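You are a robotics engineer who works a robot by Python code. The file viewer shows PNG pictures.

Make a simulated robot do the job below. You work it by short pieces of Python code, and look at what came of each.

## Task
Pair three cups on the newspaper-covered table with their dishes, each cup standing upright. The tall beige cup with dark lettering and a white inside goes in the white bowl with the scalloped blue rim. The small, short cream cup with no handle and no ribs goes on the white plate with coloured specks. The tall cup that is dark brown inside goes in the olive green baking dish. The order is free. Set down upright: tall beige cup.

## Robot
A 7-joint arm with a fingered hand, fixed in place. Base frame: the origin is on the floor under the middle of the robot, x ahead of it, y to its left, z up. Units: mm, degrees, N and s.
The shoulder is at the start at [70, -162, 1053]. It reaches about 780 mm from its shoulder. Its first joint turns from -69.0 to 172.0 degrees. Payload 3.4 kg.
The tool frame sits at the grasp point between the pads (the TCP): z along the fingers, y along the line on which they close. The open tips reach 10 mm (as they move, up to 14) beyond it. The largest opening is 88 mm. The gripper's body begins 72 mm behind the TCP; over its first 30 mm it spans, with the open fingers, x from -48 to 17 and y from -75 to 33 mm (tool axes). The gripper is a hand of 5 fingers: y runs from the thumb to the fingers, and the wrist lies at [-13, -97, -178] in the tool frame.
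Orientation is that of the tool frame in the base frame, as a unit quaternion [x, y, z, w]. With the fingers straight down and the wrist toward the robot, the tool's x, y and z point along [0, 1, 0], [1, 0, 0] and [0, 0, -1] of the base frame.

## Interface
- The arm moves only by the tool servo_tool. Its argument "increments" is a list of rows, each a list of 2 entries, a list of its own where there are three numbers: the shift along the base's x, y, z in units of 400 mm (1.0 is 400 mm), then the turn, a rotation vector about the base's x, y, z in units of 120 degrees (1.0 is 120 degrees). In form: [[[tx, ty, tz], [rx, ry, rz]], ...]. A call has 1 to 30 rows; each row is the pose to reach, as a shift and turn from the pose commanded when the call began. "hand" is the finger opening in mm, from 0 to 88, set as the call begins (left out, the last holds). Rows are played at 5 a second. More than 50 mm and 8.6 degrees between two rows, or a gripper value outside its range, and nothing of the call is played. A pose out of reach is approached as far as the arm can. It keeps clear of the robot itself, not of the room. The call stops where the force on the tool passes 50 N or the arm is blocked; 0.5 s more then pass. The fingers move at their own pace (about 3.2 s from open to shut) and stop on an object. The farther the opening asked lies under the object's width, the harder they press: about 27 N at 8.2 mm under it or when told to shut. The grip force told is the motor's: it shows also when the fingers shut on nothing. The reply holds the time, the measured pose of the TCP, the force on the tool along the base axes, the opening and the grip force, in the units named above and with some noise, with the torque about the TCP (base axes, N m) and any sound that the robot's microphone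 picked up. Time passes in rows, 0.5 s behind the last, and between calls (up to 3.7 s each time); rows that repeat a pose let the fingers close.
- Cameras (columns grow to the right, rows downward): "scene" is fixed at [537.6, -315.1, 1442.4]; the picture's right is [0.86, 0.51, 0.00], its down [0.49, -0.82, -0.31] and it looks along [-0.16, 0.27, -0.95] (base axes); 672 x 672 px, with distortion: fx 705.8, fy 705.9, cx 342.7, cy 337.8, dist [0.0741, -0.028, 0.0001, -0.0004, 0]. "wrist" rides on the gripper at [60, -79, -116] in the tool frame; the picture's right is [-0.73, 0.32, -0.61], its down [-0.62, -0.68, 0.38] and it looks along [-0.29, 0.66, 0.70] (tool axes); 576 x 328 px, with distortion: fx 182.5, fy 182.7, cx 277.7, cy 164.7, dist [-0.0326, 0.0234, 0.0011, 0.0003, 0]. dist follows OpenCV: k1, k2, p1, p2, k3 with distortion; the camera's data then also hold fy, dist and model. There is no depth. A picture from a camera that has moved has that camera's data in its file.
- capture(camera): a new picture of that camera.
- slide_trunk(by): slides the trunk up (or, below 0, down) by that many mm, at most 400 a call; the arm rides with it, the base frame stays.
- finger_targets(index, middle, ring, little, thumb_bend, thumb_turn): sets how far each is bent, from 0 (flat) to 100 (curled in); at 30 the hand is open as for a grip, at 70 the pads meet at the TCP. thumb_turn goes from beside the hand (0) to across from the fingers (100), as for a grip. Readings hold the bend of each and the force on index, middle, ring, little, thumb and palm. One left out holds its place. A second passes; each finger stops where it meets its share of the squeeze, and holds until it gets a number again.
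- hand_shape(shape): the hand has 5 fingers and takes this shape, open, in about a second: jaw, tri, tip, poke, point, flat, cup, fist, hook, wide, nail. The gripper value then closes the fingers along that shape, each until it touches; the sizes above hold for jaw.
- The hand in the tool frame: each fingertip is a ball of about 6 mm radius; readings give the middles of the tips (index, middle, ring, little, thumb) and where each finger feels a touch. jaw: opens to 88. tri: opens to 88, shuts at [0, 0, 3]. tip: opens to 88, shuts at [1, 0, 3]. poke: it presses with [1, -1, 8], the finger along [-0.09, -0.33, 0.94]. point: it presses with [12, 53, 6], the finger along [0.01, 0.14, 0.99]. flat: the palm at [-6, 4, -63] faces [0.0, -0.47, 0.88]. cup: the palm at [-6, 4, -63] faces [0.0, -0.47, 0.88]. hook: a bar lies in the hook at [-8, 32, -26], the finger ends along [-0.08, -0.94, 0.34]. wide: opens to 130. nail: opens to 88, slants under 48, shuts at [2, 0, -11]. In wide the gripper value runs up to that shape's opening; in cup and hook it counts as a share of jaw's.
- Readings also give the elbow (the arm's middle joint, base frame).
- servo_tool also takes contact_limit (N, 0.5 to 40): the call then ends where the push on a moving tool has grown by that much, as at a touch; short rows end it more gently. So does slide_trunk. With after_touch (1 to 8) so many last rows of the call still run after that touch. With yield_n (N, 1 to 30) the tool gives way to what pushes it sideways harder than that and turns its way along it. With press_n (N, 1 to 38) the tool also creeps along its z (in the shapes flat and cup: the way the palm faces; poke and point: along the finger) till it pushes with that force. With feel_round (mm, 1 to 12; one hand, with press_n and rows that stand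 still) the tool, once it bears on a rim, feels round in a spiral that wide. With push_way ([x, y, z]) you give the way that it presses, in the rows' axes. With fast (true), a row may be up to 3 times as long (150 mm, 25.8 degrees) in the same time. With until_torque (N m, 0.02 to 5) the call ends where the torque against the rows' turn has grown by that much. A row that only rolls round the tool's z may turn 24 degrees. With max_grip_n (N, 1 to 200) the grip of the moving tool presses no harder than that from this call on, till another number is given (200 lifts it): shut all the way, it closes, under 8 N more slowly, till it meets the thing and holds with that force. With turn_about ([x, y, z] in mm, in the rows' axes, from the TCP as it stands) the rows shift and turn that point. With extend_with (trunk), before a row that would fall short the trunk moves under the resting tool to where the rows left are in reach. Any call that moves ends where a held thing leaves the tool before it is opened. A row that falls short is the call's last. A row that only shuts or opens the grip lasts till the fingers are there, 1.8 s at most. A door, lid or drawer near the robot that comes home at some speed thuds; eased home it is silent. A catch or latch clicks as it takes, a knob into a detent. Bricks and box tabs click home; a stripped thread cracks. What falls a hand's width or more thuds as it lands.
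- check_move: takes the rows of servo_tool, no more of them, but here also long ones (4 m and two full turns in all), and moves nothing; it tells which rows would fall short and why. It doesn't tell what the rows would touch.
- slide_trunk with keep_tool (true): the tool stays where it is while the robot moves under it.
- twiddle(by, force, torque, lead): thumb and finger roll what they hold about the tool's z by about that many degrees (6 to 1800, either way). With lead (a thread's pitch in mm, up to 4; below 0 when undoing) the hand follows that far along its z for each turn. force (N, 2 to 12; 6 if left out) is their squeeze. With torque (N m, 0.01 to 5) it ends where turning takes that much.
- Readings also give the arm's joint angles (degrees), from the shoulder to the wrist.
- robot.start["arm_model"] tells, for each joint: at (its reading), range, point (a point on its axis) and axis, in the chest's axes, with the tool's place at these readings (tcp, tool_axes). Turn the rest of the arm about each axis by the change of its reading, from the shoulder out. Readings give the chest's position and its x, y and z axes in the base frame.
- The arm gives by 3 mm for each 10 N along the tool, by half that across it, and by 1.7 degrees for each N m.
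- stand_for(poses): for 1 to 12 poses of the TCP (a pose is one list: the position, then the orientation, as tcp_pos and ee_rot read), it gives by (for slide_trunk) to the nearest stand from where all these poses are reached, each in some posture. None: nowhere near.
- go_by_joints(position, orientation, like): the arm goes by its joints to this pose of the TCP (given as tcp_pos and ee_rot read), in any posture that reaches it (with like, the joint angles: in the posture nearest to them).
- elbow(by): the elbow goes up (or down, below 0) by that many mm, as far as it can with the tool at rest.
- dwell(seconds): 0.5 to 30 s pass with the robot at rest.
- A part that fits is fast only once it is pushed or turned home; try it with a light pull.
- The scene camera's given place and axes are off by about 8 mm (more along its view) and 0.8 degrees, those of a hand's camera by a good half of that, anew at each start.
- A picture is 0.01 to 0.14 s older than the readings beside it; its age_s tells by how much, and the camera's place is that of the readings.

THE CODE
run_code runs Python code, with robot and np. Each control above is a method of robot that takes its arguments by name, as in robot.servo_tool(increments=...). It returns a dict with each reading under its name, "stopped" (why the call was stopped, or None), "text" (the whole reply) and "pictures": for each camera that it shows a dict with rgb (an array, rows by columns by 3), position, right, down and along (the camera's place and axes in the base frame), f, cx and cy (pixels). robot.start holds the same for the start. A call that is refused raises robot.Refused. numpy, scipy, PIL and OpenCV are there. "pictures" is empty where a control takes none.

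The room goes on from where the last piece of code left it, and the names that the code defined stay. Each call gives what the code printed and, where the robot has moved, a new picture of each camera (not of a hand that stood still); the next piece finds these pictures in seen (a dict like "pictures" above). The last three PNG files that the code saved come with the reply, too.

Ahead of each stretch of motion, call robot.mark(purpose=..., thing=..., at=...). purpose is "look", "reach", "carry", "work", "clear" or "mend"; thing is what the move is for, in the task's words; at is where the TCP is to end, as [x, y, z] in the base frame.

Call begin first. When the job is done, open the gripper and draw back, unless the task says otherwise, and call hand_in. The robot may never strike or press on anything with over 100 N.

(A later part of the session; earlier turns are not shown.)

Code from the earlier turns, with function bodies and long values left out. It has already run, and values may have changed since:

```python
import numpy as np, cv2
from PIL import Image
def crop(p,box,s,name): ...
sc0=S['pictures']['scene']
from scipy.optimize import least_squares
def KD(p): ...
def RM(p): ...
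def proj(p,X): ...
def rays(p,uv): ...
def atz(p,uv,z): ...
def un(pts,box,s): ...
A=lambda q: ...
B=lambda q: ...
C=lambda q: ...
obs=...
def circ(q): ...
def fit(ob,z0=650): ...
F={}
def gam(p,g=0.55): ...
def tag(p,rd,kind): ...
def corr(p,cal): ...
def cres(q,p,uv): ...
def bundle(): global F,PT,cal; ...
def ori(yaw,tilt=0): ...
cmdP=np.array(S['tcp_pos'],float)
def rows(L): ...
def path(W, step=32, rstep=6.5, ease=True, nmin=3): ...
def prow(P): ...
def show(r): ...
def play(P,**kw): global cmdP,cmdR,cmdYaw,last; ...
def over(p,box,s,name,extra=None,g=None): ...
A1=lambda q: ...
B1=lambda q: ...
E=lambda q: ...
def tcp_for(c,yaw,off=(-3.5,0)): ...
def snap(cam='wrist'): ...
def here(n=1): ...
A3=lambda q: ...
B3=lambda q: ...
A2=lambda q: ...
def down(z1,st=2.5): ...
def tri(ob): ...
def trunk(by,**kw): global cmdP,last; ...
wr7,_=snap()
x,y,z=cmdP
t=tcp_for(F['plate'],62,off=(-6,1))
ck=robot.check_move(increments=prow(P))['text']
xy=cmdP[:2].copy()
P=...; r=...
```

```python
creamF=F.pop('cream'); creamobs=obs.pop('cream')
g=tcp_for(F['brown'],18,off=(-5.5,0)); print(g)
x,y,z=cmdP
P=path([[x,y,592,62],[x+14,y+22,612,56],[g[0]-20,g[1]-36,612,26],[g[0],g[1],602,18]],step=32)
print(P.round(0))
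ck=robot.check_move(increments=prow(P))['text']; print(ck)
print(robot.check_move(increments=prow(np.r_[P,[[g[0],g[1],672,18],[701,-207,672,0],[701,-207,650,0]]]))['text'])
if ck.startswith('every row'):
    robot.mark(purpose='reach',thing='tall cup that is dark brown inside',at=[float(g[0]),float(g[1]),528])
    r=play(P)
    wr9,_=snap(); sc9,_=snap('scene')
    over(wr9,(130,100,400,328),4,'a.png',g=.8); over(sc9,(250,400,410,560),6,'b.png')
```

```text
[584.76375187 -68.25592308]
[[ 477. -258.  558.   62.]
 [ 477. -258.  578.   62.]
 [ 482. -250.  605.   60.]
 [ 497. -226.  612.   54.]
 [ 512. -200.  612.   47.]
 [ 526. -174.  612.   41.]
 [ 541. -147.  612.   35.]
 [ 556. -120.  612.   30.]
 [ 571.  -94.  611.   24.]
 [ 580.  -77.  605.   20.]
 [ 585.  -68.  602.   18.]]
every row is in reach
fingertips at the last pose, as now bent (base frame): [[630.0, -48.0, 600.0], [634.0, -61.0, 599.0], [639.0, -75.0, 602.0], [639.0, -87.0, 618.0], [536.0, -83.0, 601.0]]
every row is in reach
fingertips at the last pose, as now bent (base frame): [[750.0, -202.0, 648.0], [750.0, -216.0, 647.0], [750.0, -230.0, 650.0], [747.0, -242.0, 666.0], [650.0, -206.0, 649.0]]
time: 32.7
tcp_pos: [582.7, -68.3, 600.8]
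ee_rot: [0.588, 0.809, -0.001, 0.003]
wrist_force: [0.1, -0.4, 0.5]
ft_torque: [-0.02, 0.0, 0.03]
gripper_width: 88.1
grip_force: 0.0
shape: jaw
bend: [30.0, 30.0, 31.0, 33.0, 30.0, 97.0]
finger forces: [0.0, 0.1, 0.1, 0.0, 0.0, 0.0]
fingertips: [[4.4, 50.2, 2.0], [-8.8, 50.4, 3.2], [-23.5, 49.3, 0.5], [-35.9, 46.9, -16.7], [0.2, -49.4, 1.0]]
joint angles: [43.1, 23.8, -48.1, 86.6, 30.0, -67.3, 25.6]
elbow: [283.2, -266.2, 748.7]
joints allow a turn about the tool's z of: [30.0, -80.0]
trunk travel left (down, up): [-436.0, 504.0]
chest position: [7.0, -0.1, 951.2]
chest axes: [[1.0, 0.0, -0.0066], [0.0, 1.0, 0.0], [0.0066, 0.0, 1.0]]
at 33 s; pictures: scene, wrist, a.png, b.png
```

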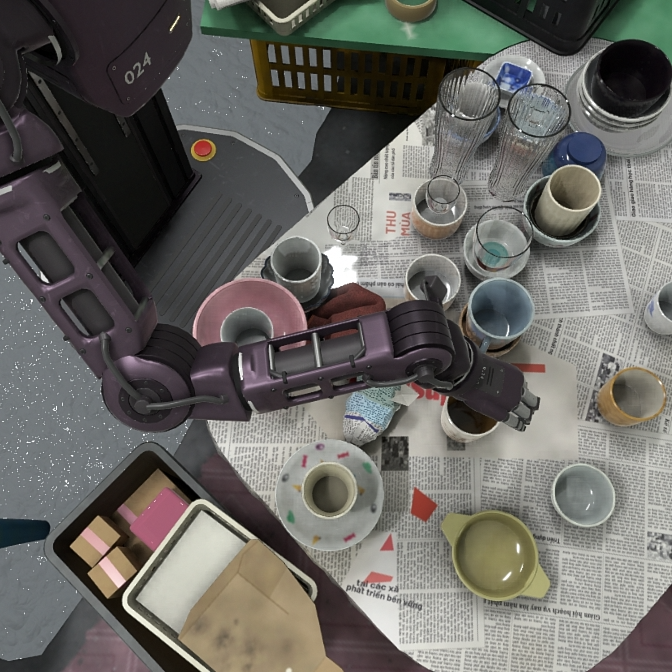

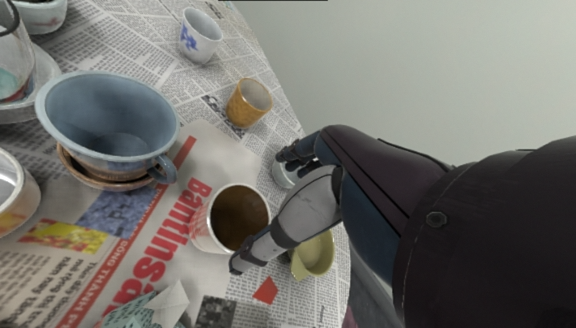

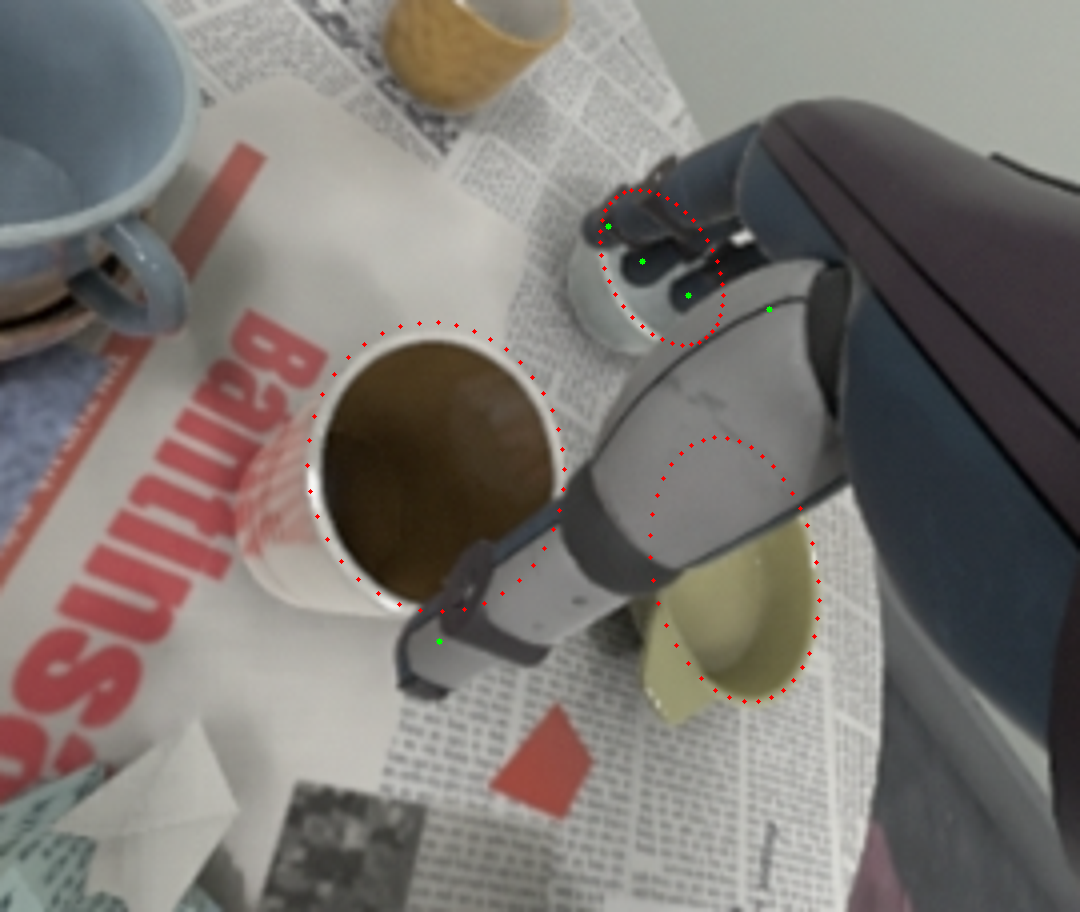

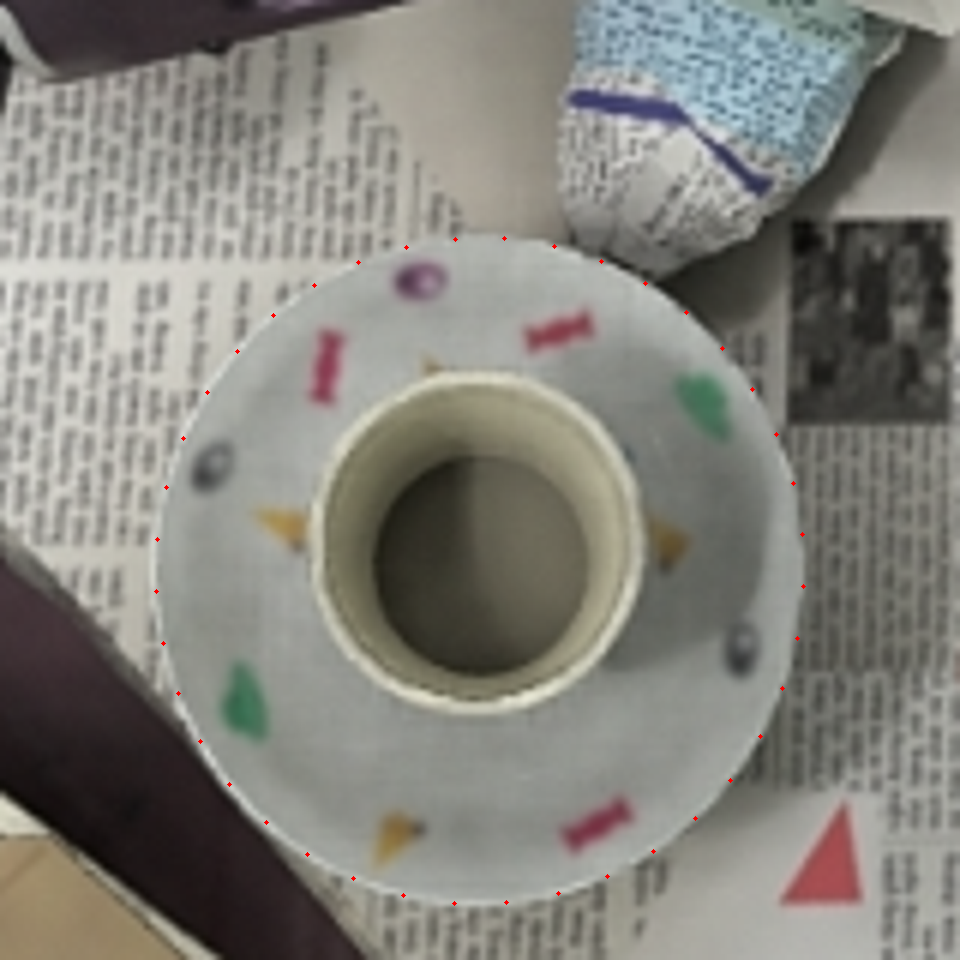

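```python
A9=lambda q:un(q,(130,100),4)
uv=A9([(435,329),(360,352),(316,415),(306,480),(335,560),(390,612),(510,360),(552,420),(562,480)])
ob=[(corr(p,cal),u) for p,u in obs['brown']+[(wr9,uv)]]
q,e=fit(ob,545); print(q.round(1),e)
q2=least_squares(lambda v:cres([v[0],v[1],q[2],v[2]],corr(wr9,cal),uv),[q[0],q[1],q[3]]).x; print(q2.round(1))
tcp=wr9['position']-wr9['Rt']@np.array([60.3,-79.2,-116.2]); off=wr9['Rt'].T@(np.r_[q2[:2],q[2]]-tcp); print(tcp,off)
if abs(off[1])<2.5 and -9<off[0]<-2:
    robot.mark(purpose='reach',thing='tall cup that is dark brown inside',at=[float(cmdP[0]),float(cmdP[1]),528])
    r=trunk(-73)
    wr10,_=snap(); F['brown']=q; over(wr10,(130,70,400,328),4,'a.png',g=.8)
```

```text
[585.5 -74.2 544.7  36.9] 0.6691352853863839
[584.9 -74.8  36.8]
[583.47165296 -67.70558079 601.11708349] [-6.82201117 -0.92119538 56.45012285]
time: 34.2
tcp_pos: [583.5, -67.6, 529.1]
ee_rot: [0.588, 0.809, -0.001, 0.005]
wrist_force: [0.2, 0.5, -0.4]
ft_torque: [0.01, 0.03, 0.02]
gripper_width: 88.1
grip_force: 0.1
shape: jaw
bend: [30.0, 30.0, 31.0, 33.0, 30.0, 97.0]
finger forces: [0.0, 0.0, 0.1, 0.1, 0.0, 0.0]
fingertips: [[4.4, 50.2, 2.0], [-8.8, 50.4, 3.2], [-23.5, 49.3, 0.5], [-35.9, 46.9, -16.7], [0.2, -49.4, 1.0]]
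joint angles: [43.5, 24.3, -48.8, 86.9, 30.3, -67.1, 26.0]
elbow: [285.0, -268.3, 674.8]
trunk travel left (down, up): [-363.0, 577.0]
chest position: [5.5, -0.5, 877.2]
chest axes: [[1.0, 0.0001, -0.0066], [-0.0001, 1.0, 0.0001], [0.0066, -0.0001, 1.0]]
at 34 s; pictures: scene, wrist, a.png
```

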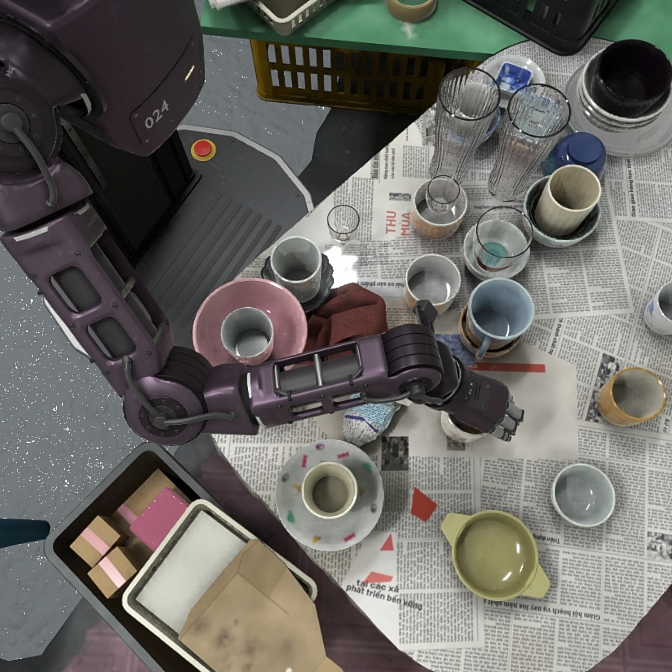

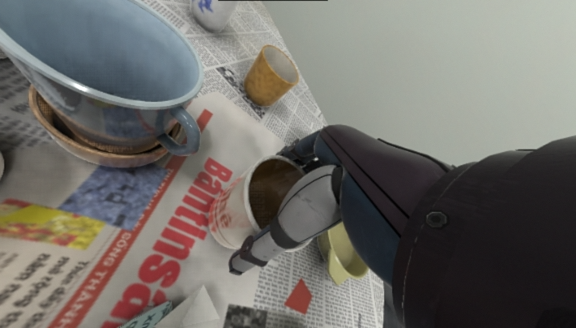

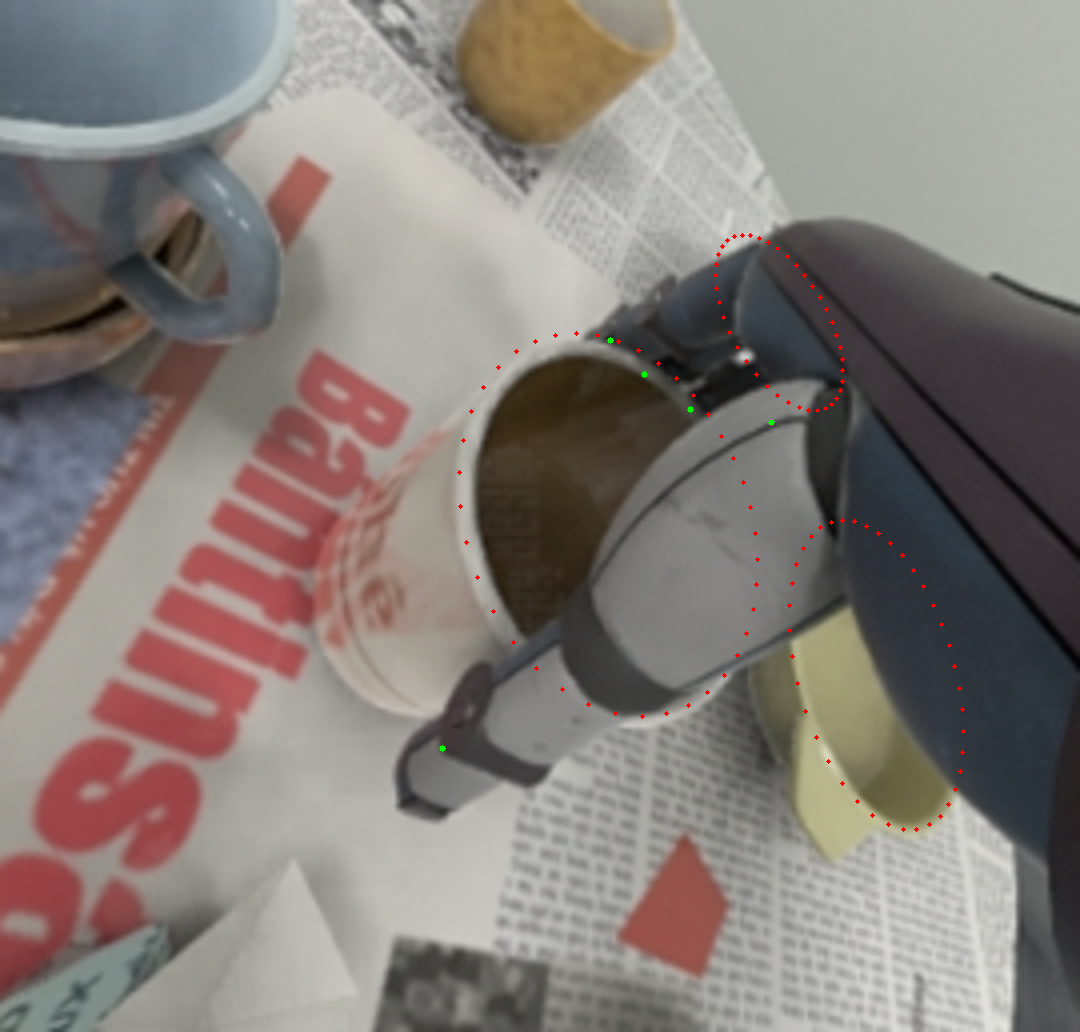

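```python
r=play(here(1),hand=52,max_grip_n=18)
t=tcp_for(F['olive'],0,off=(-6.5,0)); print(t)
x,y,z=cmdP
P=path([[x,y,565,18],[x+16,y-20,592,15],[t[0]-16,t[1]+20,592,2],[t[0],t[1],582,0]],step=28)
print(P.round(0))
print(robot.check_move(increments=prow(np.r_[P,[[t[0],t[1],550,0],[t[0],t[1],528,0]]]))['text'])
```

```text
time: 35.5
tcp_pos: [583.6, -67.8, 528.1]
ee_rot: [0.588, 0.809, -0.001, 0.004]
wrist_force: [-0.7, -0.1, -1.1]
mean force: [-0.23, 0.02, -0.32]
ft_torque: [-0.01, 0.02, 0.03]
gripper_width: 62.1
grip_force: 18.0
shape: jaw
bend: [41.0, 39.0, 42.0, 44.0, 43.0, 98.0]
finger forces: [9.6, 5.9, 3.4, 0.0, 18.6, 0.1]
fingertips: [[5.9, 38.2, 3.3], [-10.7, 40.3, 3.3], [-22.4, 37.1, 0.4], [-36.5, 35.8, -10.5], [2.5, -36.6, 3.2]]
touch: [[3.8, 35.2, 3.7], [-10.5, 35.2, 3.3], [-21.6, 33.3, -0.4], -, [-0.6, -33.6, 1.8]]
joint angles: [43.4, 24.2, -48.8, 86.8, 30.3, -67.0, 26.0]
elbow: [282.6, -269.9, 676.9]
joints allow a turn about the tool's z of: [30.0, -80.0]
trunk travel left (down, up): [-363.0, 577.0]
chest position: [5.5, -0.5, 877.2]
chest axes: [[1.0, 0.0001, -0.0066], [-0.0001, 1.0, 0.0], [0.0066, 0.0, 1.0]]
[ 701.53838933 -205.82869042]
[[ 585.  -68.  538.   18.]
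 [ 585.  -68.  555.   18.]
 [ 589.  -73.  579.   17.]
 [ 602.  -90.  592.   15.]
 [ 619. -109.  592.   12.]
 [ 636. -129.  592.    9.]
 [ 653. -148.  592.    7.]
 [ 670. -168.  592.    4.]
 [ 687. -187.  592.    2.]
 [ 697. -200.  586.    1.]
 [ 702. -206.  582.   -0.]]
every row is in reach
fingertips at the last pose, as now bent (base frame): [[738.0, -199.0, 525.0], [740.0, -215.0, 525.0], [737.0, -228.0, 528.0], [736.0, -241.0, 538.0], [663.0, -203.0, 525.0]]
at 36 s; pictures: scene, wrist
```

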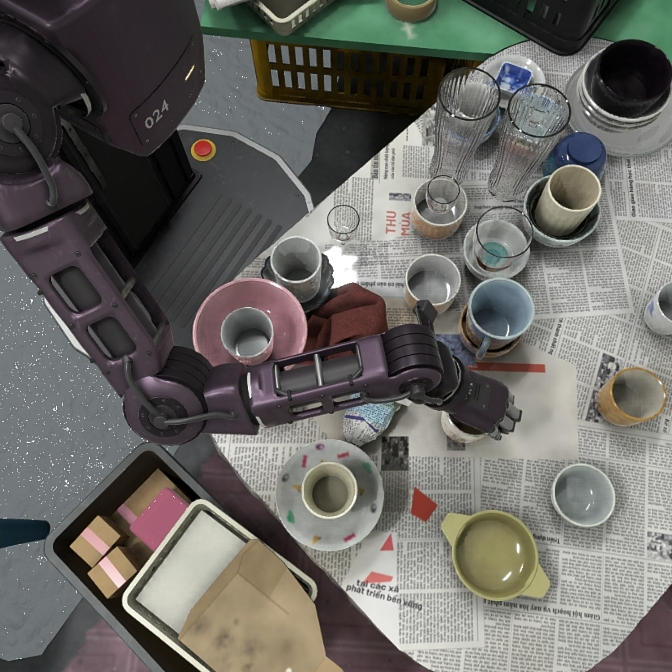

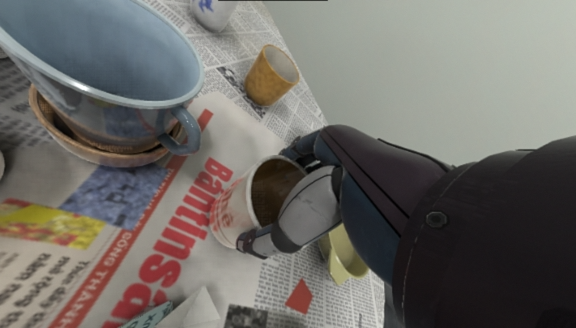

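```python
robot.mark(purpose='carry',thing='tall cup that is dark brown inside',at=[float(t[0]),float(t[1]),534])
r=play(P)
wr11,_=snap(); sc11,_=snap('scene')
c=wr11['tcp']+wr11['Rt']@np.array([-6.5,0,0])
ex=np.r_[circ([c[0],c[1],c[2]+16,36.9])[::6],circ([c[0],c[1],c[2]-78,29])[::6]]
over(wr11,(130,100,400,328),4,'a.png',ex,g=.8); over(sc11,(420,470,580,630),6,'b.png',ex)
```

```text
time: 39.1
tcp_pos: [701.3, -206.4, 581.4]
ee_rot: [0.707, 0.708, -0.001, 0.0]
wrist_force: [-0.6, 0.3, -3.0]
ft_torque: [0.0, -0.02, -0.02]
gripper_width: 61.5
grip_force: 17.7
shape: jaw
bend: [41.0, 39.0, 42.0, 45.0, 45.0, 99.0]
finger forces: [10.1, 5.4, 3.2, 0.0, 18.2, 0.0]
fingertips: [[6.5, 37.1, 2.8], [-8.8, 40.4, 3.5], [-22.4, 37.1, 0.4], [-36.5, 35.8, -10.5], [-0.4, -37.6, 1.8]]
touch: [[4.0, 34.3, 4.2], [-9.0, 36.1, 3.5], [-21.7, 32.4, -0.4], -, [-1.7, -33.6, 1.0]]
joint angles: [63.5, 23.1, -48.7, 48.3, 41.7, -58.0, 17.3]
elbow: [339.9, -262.6, 762.2]
joints allow a turn about the tool's z of: [50.0, -20.0]
trunk travel left (down, up): [-363.0, 577.0]
chest position: [5.8, -0.9, 878.0]
chest axes: [[1.0, 0.0001, -0.007], [-0.0001, 1.0, 0.0002], [0.007, -0.0002, 1.0]]
at 39 s; pictures: scene, wrist, a.png, b.png
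```

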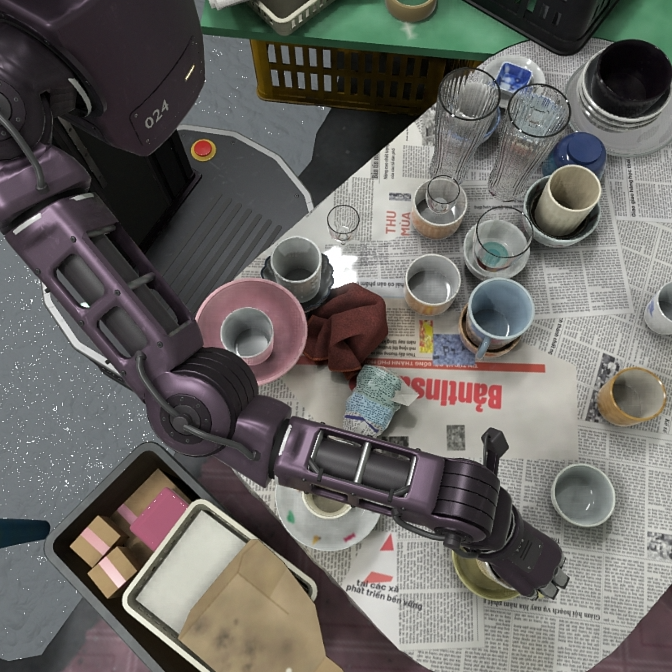

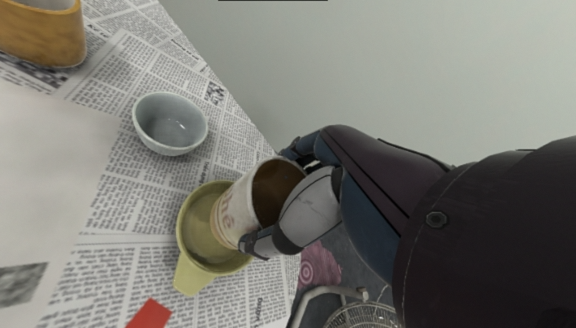

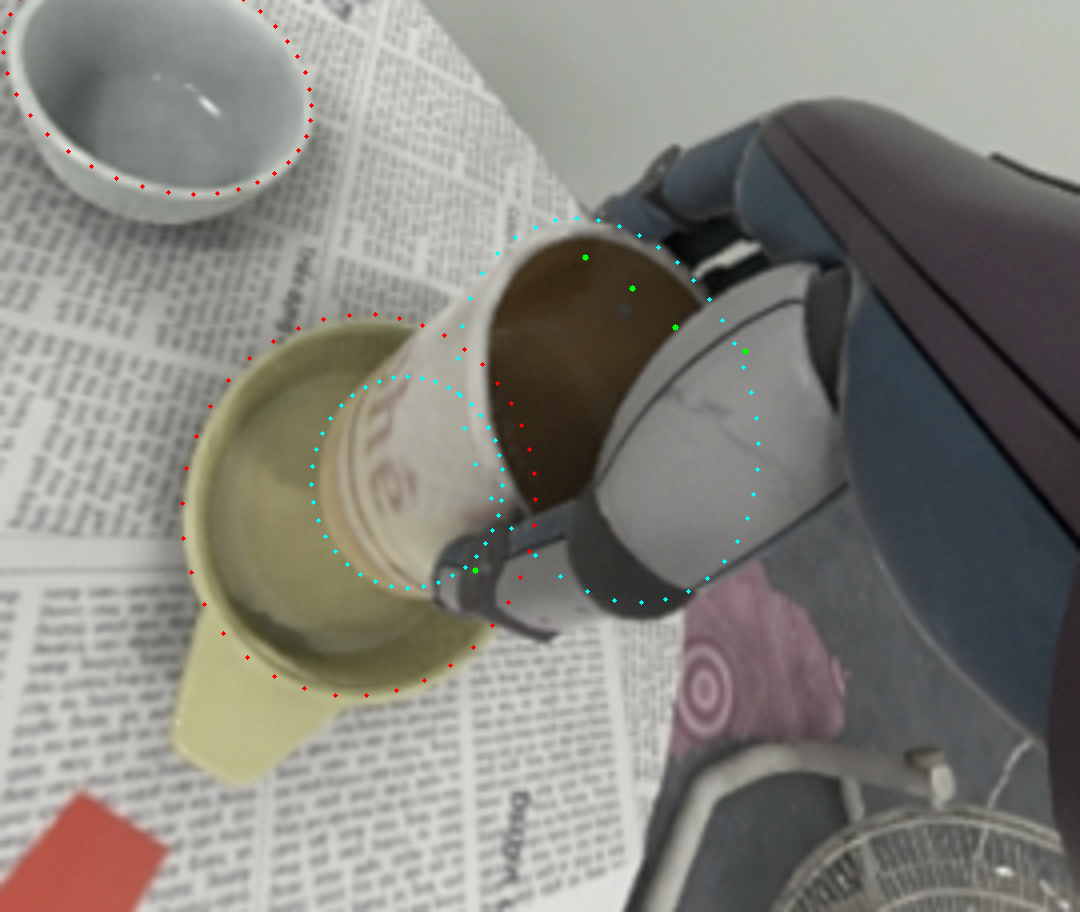

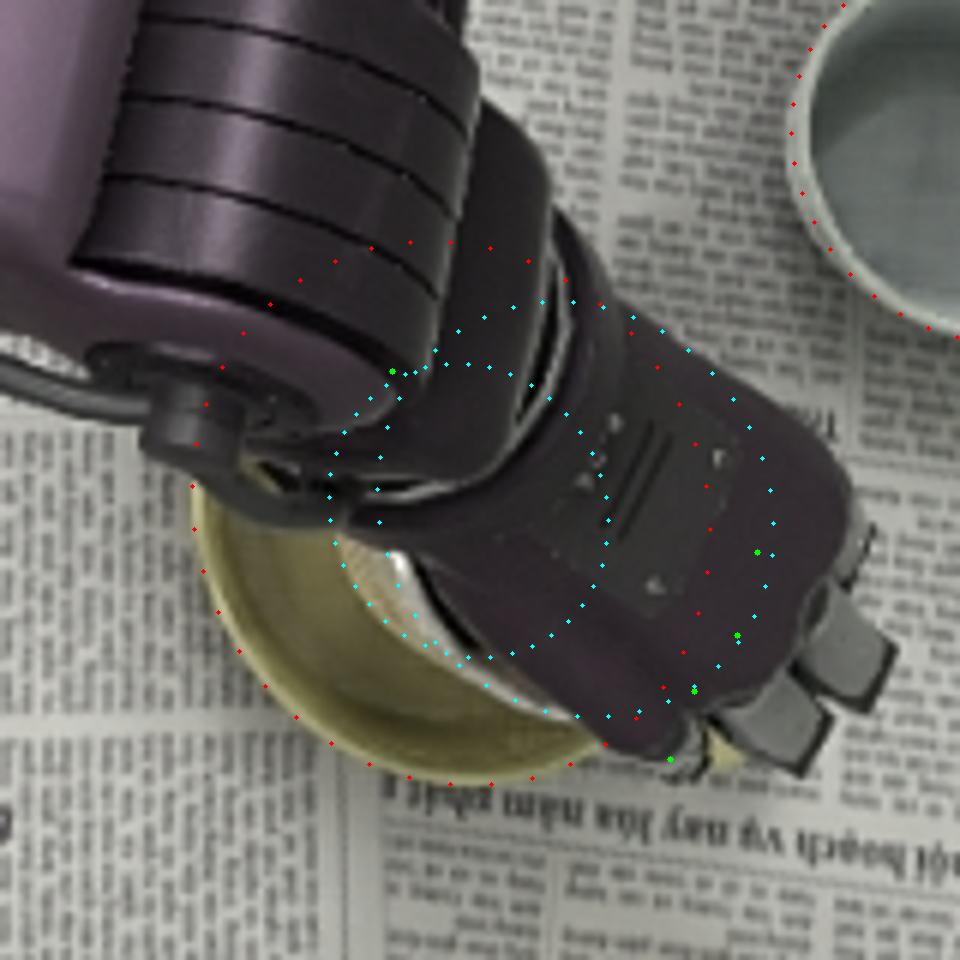

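```python
xy=cmdP[:2].copy()
r=trunk(-39)
if r['stopped'] is None and r['wrist_force'][2]<-0.8:
    r=play(down(524,1.8),contact_limit=3.0)
    if r['stopped'] and 526<r['tcp_pos'][2]<540:
        cmdP[:2]=xy
        robot.mark(purpose='clear',thing='tall cup that is dark brown inside',at=[float(cmdP[0]),float(cmdP[1]),590])
        P=here(3); P[:,2]-=0.8
        r=play(P,hand=88)
```

```text
time: 40.3
tcp_pos: [701.7, -204.2, 543.4]
ee_rot: [0.707, 0.708, -0.001, 0.0]
wrist_force: [-0.3, 0.4, -1.4]
ft_torque: [0.01, 0.03, 0.0]
gripper_width: 62.3
grip_force: 18.1
shape: jaw
bend: [41.0, 39.0, 43.0, 45.0, 44.0, 98.0]
finger forces: [10.2, 5.5, 3.0, 0.0, 18.0, 0.0]
fingertips: [[6.5, 37.1, 2.8], [-8.8, 40.4, 3.5], [-22.4, 37.1, 0.4], [-36.5, 35.8, -10.5], [0.9, -37.1, 1.7]]
touch: [[3.8, 34.2, 3.4], [-8.6, 35.8, 2.6], [-22.3, 32.7, -0.1], -, [-0.1, -34.5, 2.2]]
joint angles: [63.3, 22.8, -47.7, 48.1, 41.1, -58.2, 16.8]
elbow: [339.5, -261.6, 721.9]
trunk travel left (down, up): [-324.0, 616.0]
chest position: [5.1, 0.5, 838.3]
chest axes: [[1.0, 0.0001, -0.007], [-0.0001, 1.0, 0.0002], [0.007, -0.0002, 1.0]]
time: 42.2
tcp_pos: [700.2, -205.5, 535.8]
ee_rot: [0.706, 0.708, 0.0, 0.0]
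wrist_force: [0.3, -0.3, -1.8]
ft_torque: [-0.04, -0.03, 0.01]
gripper_width: 61.6
grip_force: 17.9
shape: jaw
bend: [41.0, 39.0, 42.0, 45.0, 45.0, 99.0]
finger forces: [10.3, 5.8, 3.4, 0.0, 18.8, 0.0]
fingertips: [[6.5, 37.1, 2.8], [-8.8, 40.4, 3.5], [-22.4, 37.1, 0.4], [-36.5, 35.8, -10.5], [0.9, -37.1, 1.7]]
touch: [[4.2, 33.6, 2.6], [-8.7, 36.2, 3.4], [-21.7, 33.1, -0.3], -, [-0.6, -34.6, 2.1]]
joint angles: [62.7, 22.4, -47.7, 47.2, 40.8, -57.1, 16.6]
elbow: [337.2, -261.5, 721.4]
joints allow a turn about the tool's z of: [50.0, -20.0]
trunk travel left (down, up): [-324.0, 616.0]
chest position: [5.0, 0.5, 838.2]
chest axes: [[1.0, 0.0001, -0.0069], [-0.0001, 1.0, 0.0001], [0.0069, -0.0001, 1.0]]
stopped in row 7: the force on the tool changed by as much as was asked; the commanded pose now lies on the row's line, as far along as the tool got
time: 44.4
tcp_pos: [700.8, -205.6, 534.6]
ee_rot: [0.707, 0.708, -0.001, 0.0]
wrist_force: [-0.3, -0.5, 0.9]
mean force: [-0.63, 0.19, 0.19]
ft_torque: [-0.03, 0.0, 0.01]
gripper_width: 85.6
grip_force: 0.1
shape: jaw
bend: [31.0, 30.0, 30.0, 32.0, 29.0, 97.0]
finger forces: [0.0, 0.1, 0.0, 0.0, 0.0, 0.0]
fingertips: [[5.1, 50.0, 2.0], [-9.2, 49.5, 3.6], [-22.8, 51.0, -0.1], [-36.2, 46.8, -14.9], [0.4, -51.0, 1.0]]
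joint angles: [62.7, 22.2, -47.6, 46.7, 40.8, -56.8, 16.3]
elbow: [339.0, -259.1, 720.3]
joints allow a turn about the tool's z of: [50.0, -20.0]
trunk travel left (down, up): [-324.0, 616.0]
chest position: [4.9, 0.5, 838.3]
chest axes: [[1.0, 0.0001, -0.0068], [-0.0001, 1.0, 0.0001], [0.0068, -0.0001, 1.0]]
at 44 s; pictures: scene, wrist
```

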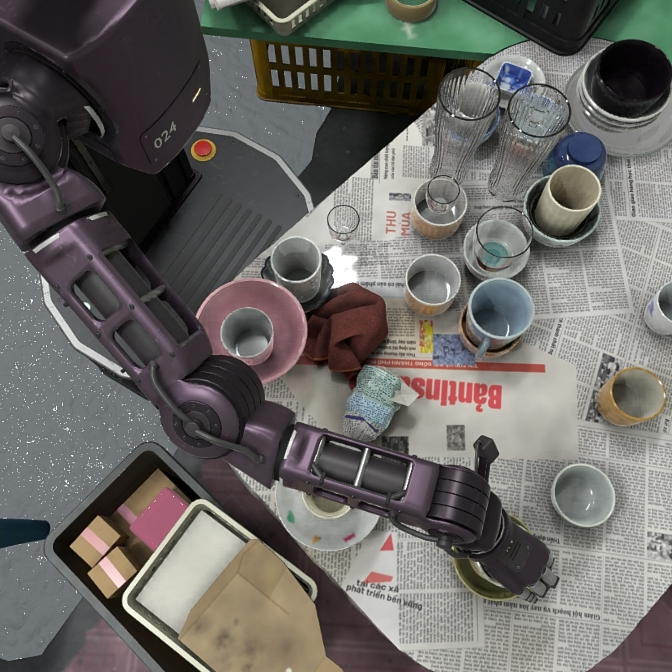

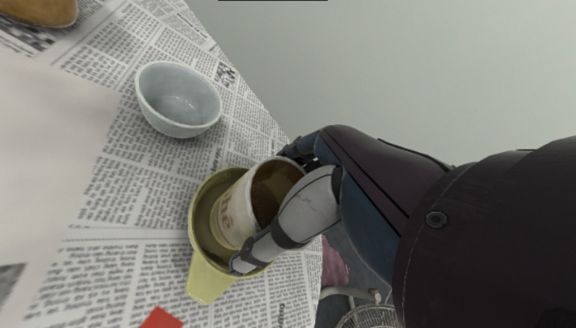

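```python
robot.mark(purpose='clear',thing='tall cup that is dark brown inside',at=[580,-115,675])
r=trunk(140)
P=path([[580,-115,675,15]],step=32)
ck=robot.check_move(increments=prow(P))['text']; print(ck)
if r['stopped'] is None and ck.startswith('every row'):
    r=play(P)
sc12,_=snap('scene'); wr12,_=snap()
F.pop('brown')
ex=np.r_[circ([283.6,-21.5,554,35])[::8],circ([482.7,-259.5,564,33.8])[::8],circ([701,-213,551,36.9])[::8]]
over(sc12,(180,200,630,630),2.4,'a.png',ex)
d=np.abs(cv2.GaussianBlur(sc12['rgb'],(3,3),0).astype(int)-cv2.GaussianBlur(sc0['rgb'],(3,3),0).astype(int)).max(2)
Image.fromarray(np.clip(d*3,0,255).astype(np.uint8)).save('b.png')
```

```text
time: 46.7
tcp_pos: [702.1, -206.6, 673.1]
ee_rot: [0.707, 0.708, -0.001, 0.0]
wrist_force: [0.1, 0.3, 0.0]
ft_torque: [-0.02, 0.02, 0.03]
gripper_width: 85.6
grip_force: 0.2
shape: jaw
bend: [31.0, 30.0, 30.0, 32.0, 29.0, 97.0]
finger forces: [0.1, 0.1, 0.1, 0.0, 0.0, 0.0]
fingertips: [[5.1, 50.0, 2.0], [-9.2, 49.5, 3.6], [-22.8, 51.0, -0.1], [-36.2, 46.8, -14.9], [0.4, -51.0, 1.0]]
joint angles: [62.5, 22.3, -47.7, 46.8, 40.8, -56.6, 16.5]
elbow: [340.3, -261.2, 856.8]
trunk travel left (down, up): [-464.0, 476.0]
chest position: [7.3, 0.5, 978.5]
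chest axes: [[1.0, 0.0, -0.0068], [0.0, 1.0, 0.0001], [0.0068, -0.0001, 1.0]]
every row is in reach
fingertips at the last pose, as now bent (base frame): [[626.0, -97.0, 672.0], [630.0, -111.0, 670.0], [635.0, -124.0, 675.0], [634.0, -137.0, 690.0], [530.0, -128.0, 673.0]]
time: 49.3
tcp_pos: [580.4, -114.4, 673.5]
ee_rot: [0.609, 0.793, 0.001, 0.0]
wrist_force: [-0.2, -0.3, -0.2]
ft_torque: [-0.01, -0.02, 0.0]
gripper_width: 85.6
grip_force: 0.0
shape: jaw
bend: [31.0, 30.0, 30.0, 32.0, 29.0, 97.0]
finger forces: [0.0, 0.1, 0.1, 0.0, 0.1, 0.0]
fingertips: [[5.1, 50.0, 2.0], [-9.2, 49.5, 3.6], [-22.8, 51.0, -0.1], [-36.2, 46.8, -14.9], [0.4, -51.0, 1.0]]
joint angles: [47.1, 33.2, -49.2, 94.2, 37.0, -70.8, 29.7]
elbow: [282.5, -311.0, 806.7]
joints allow a turn about the tool's z of: [110.0, -80.0]
trunk travel left (down, up): [-464.0, 476.0]
chest position: [7.1, 0.5, 978.1]
chest axes: [[1.0, 0.0001, -0.0066], [-0.0001, 1.0, 0.0001], [0.0066, -0.0001, 1.0]]
at 49 s; pictures: scene, wrist, a.png, b.png
```

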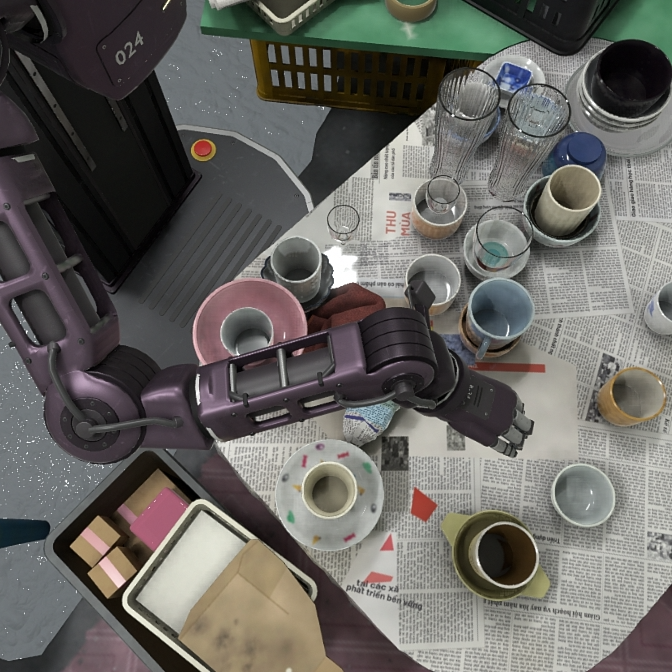

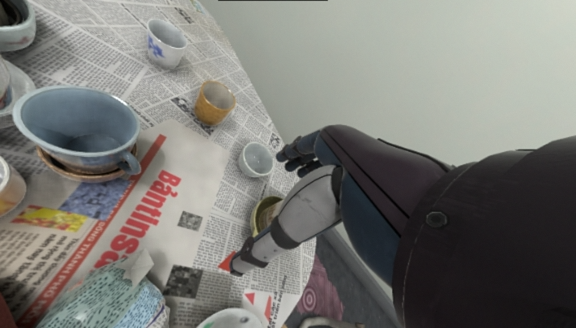

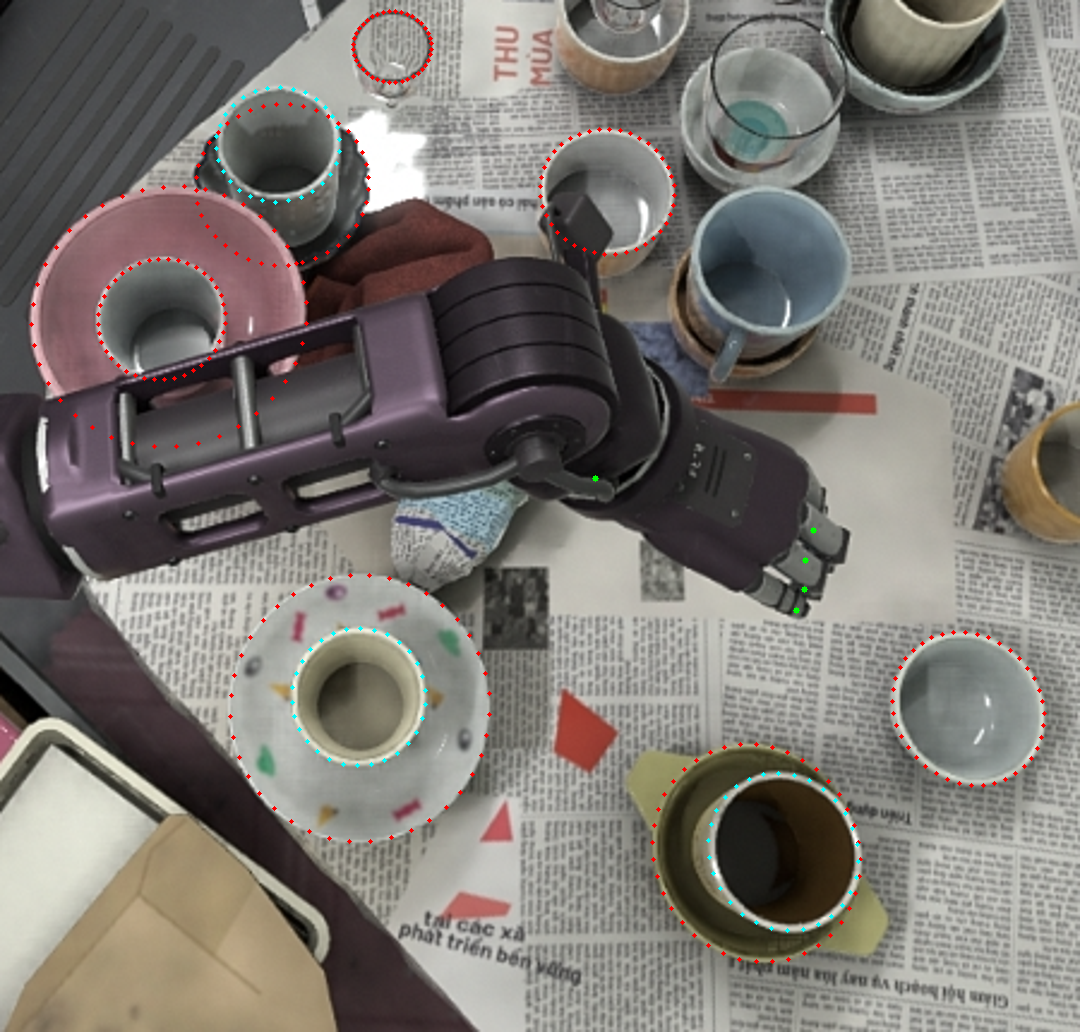

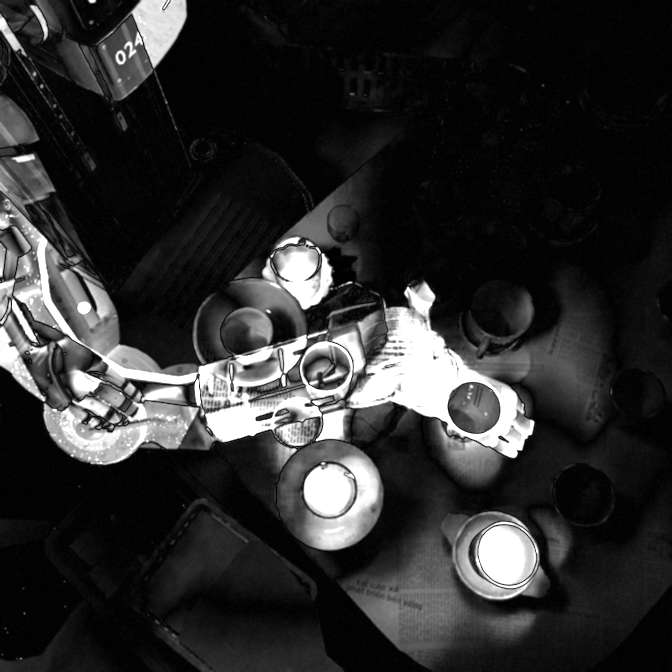

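Request:
hand_in()

```text
Handed in.
```

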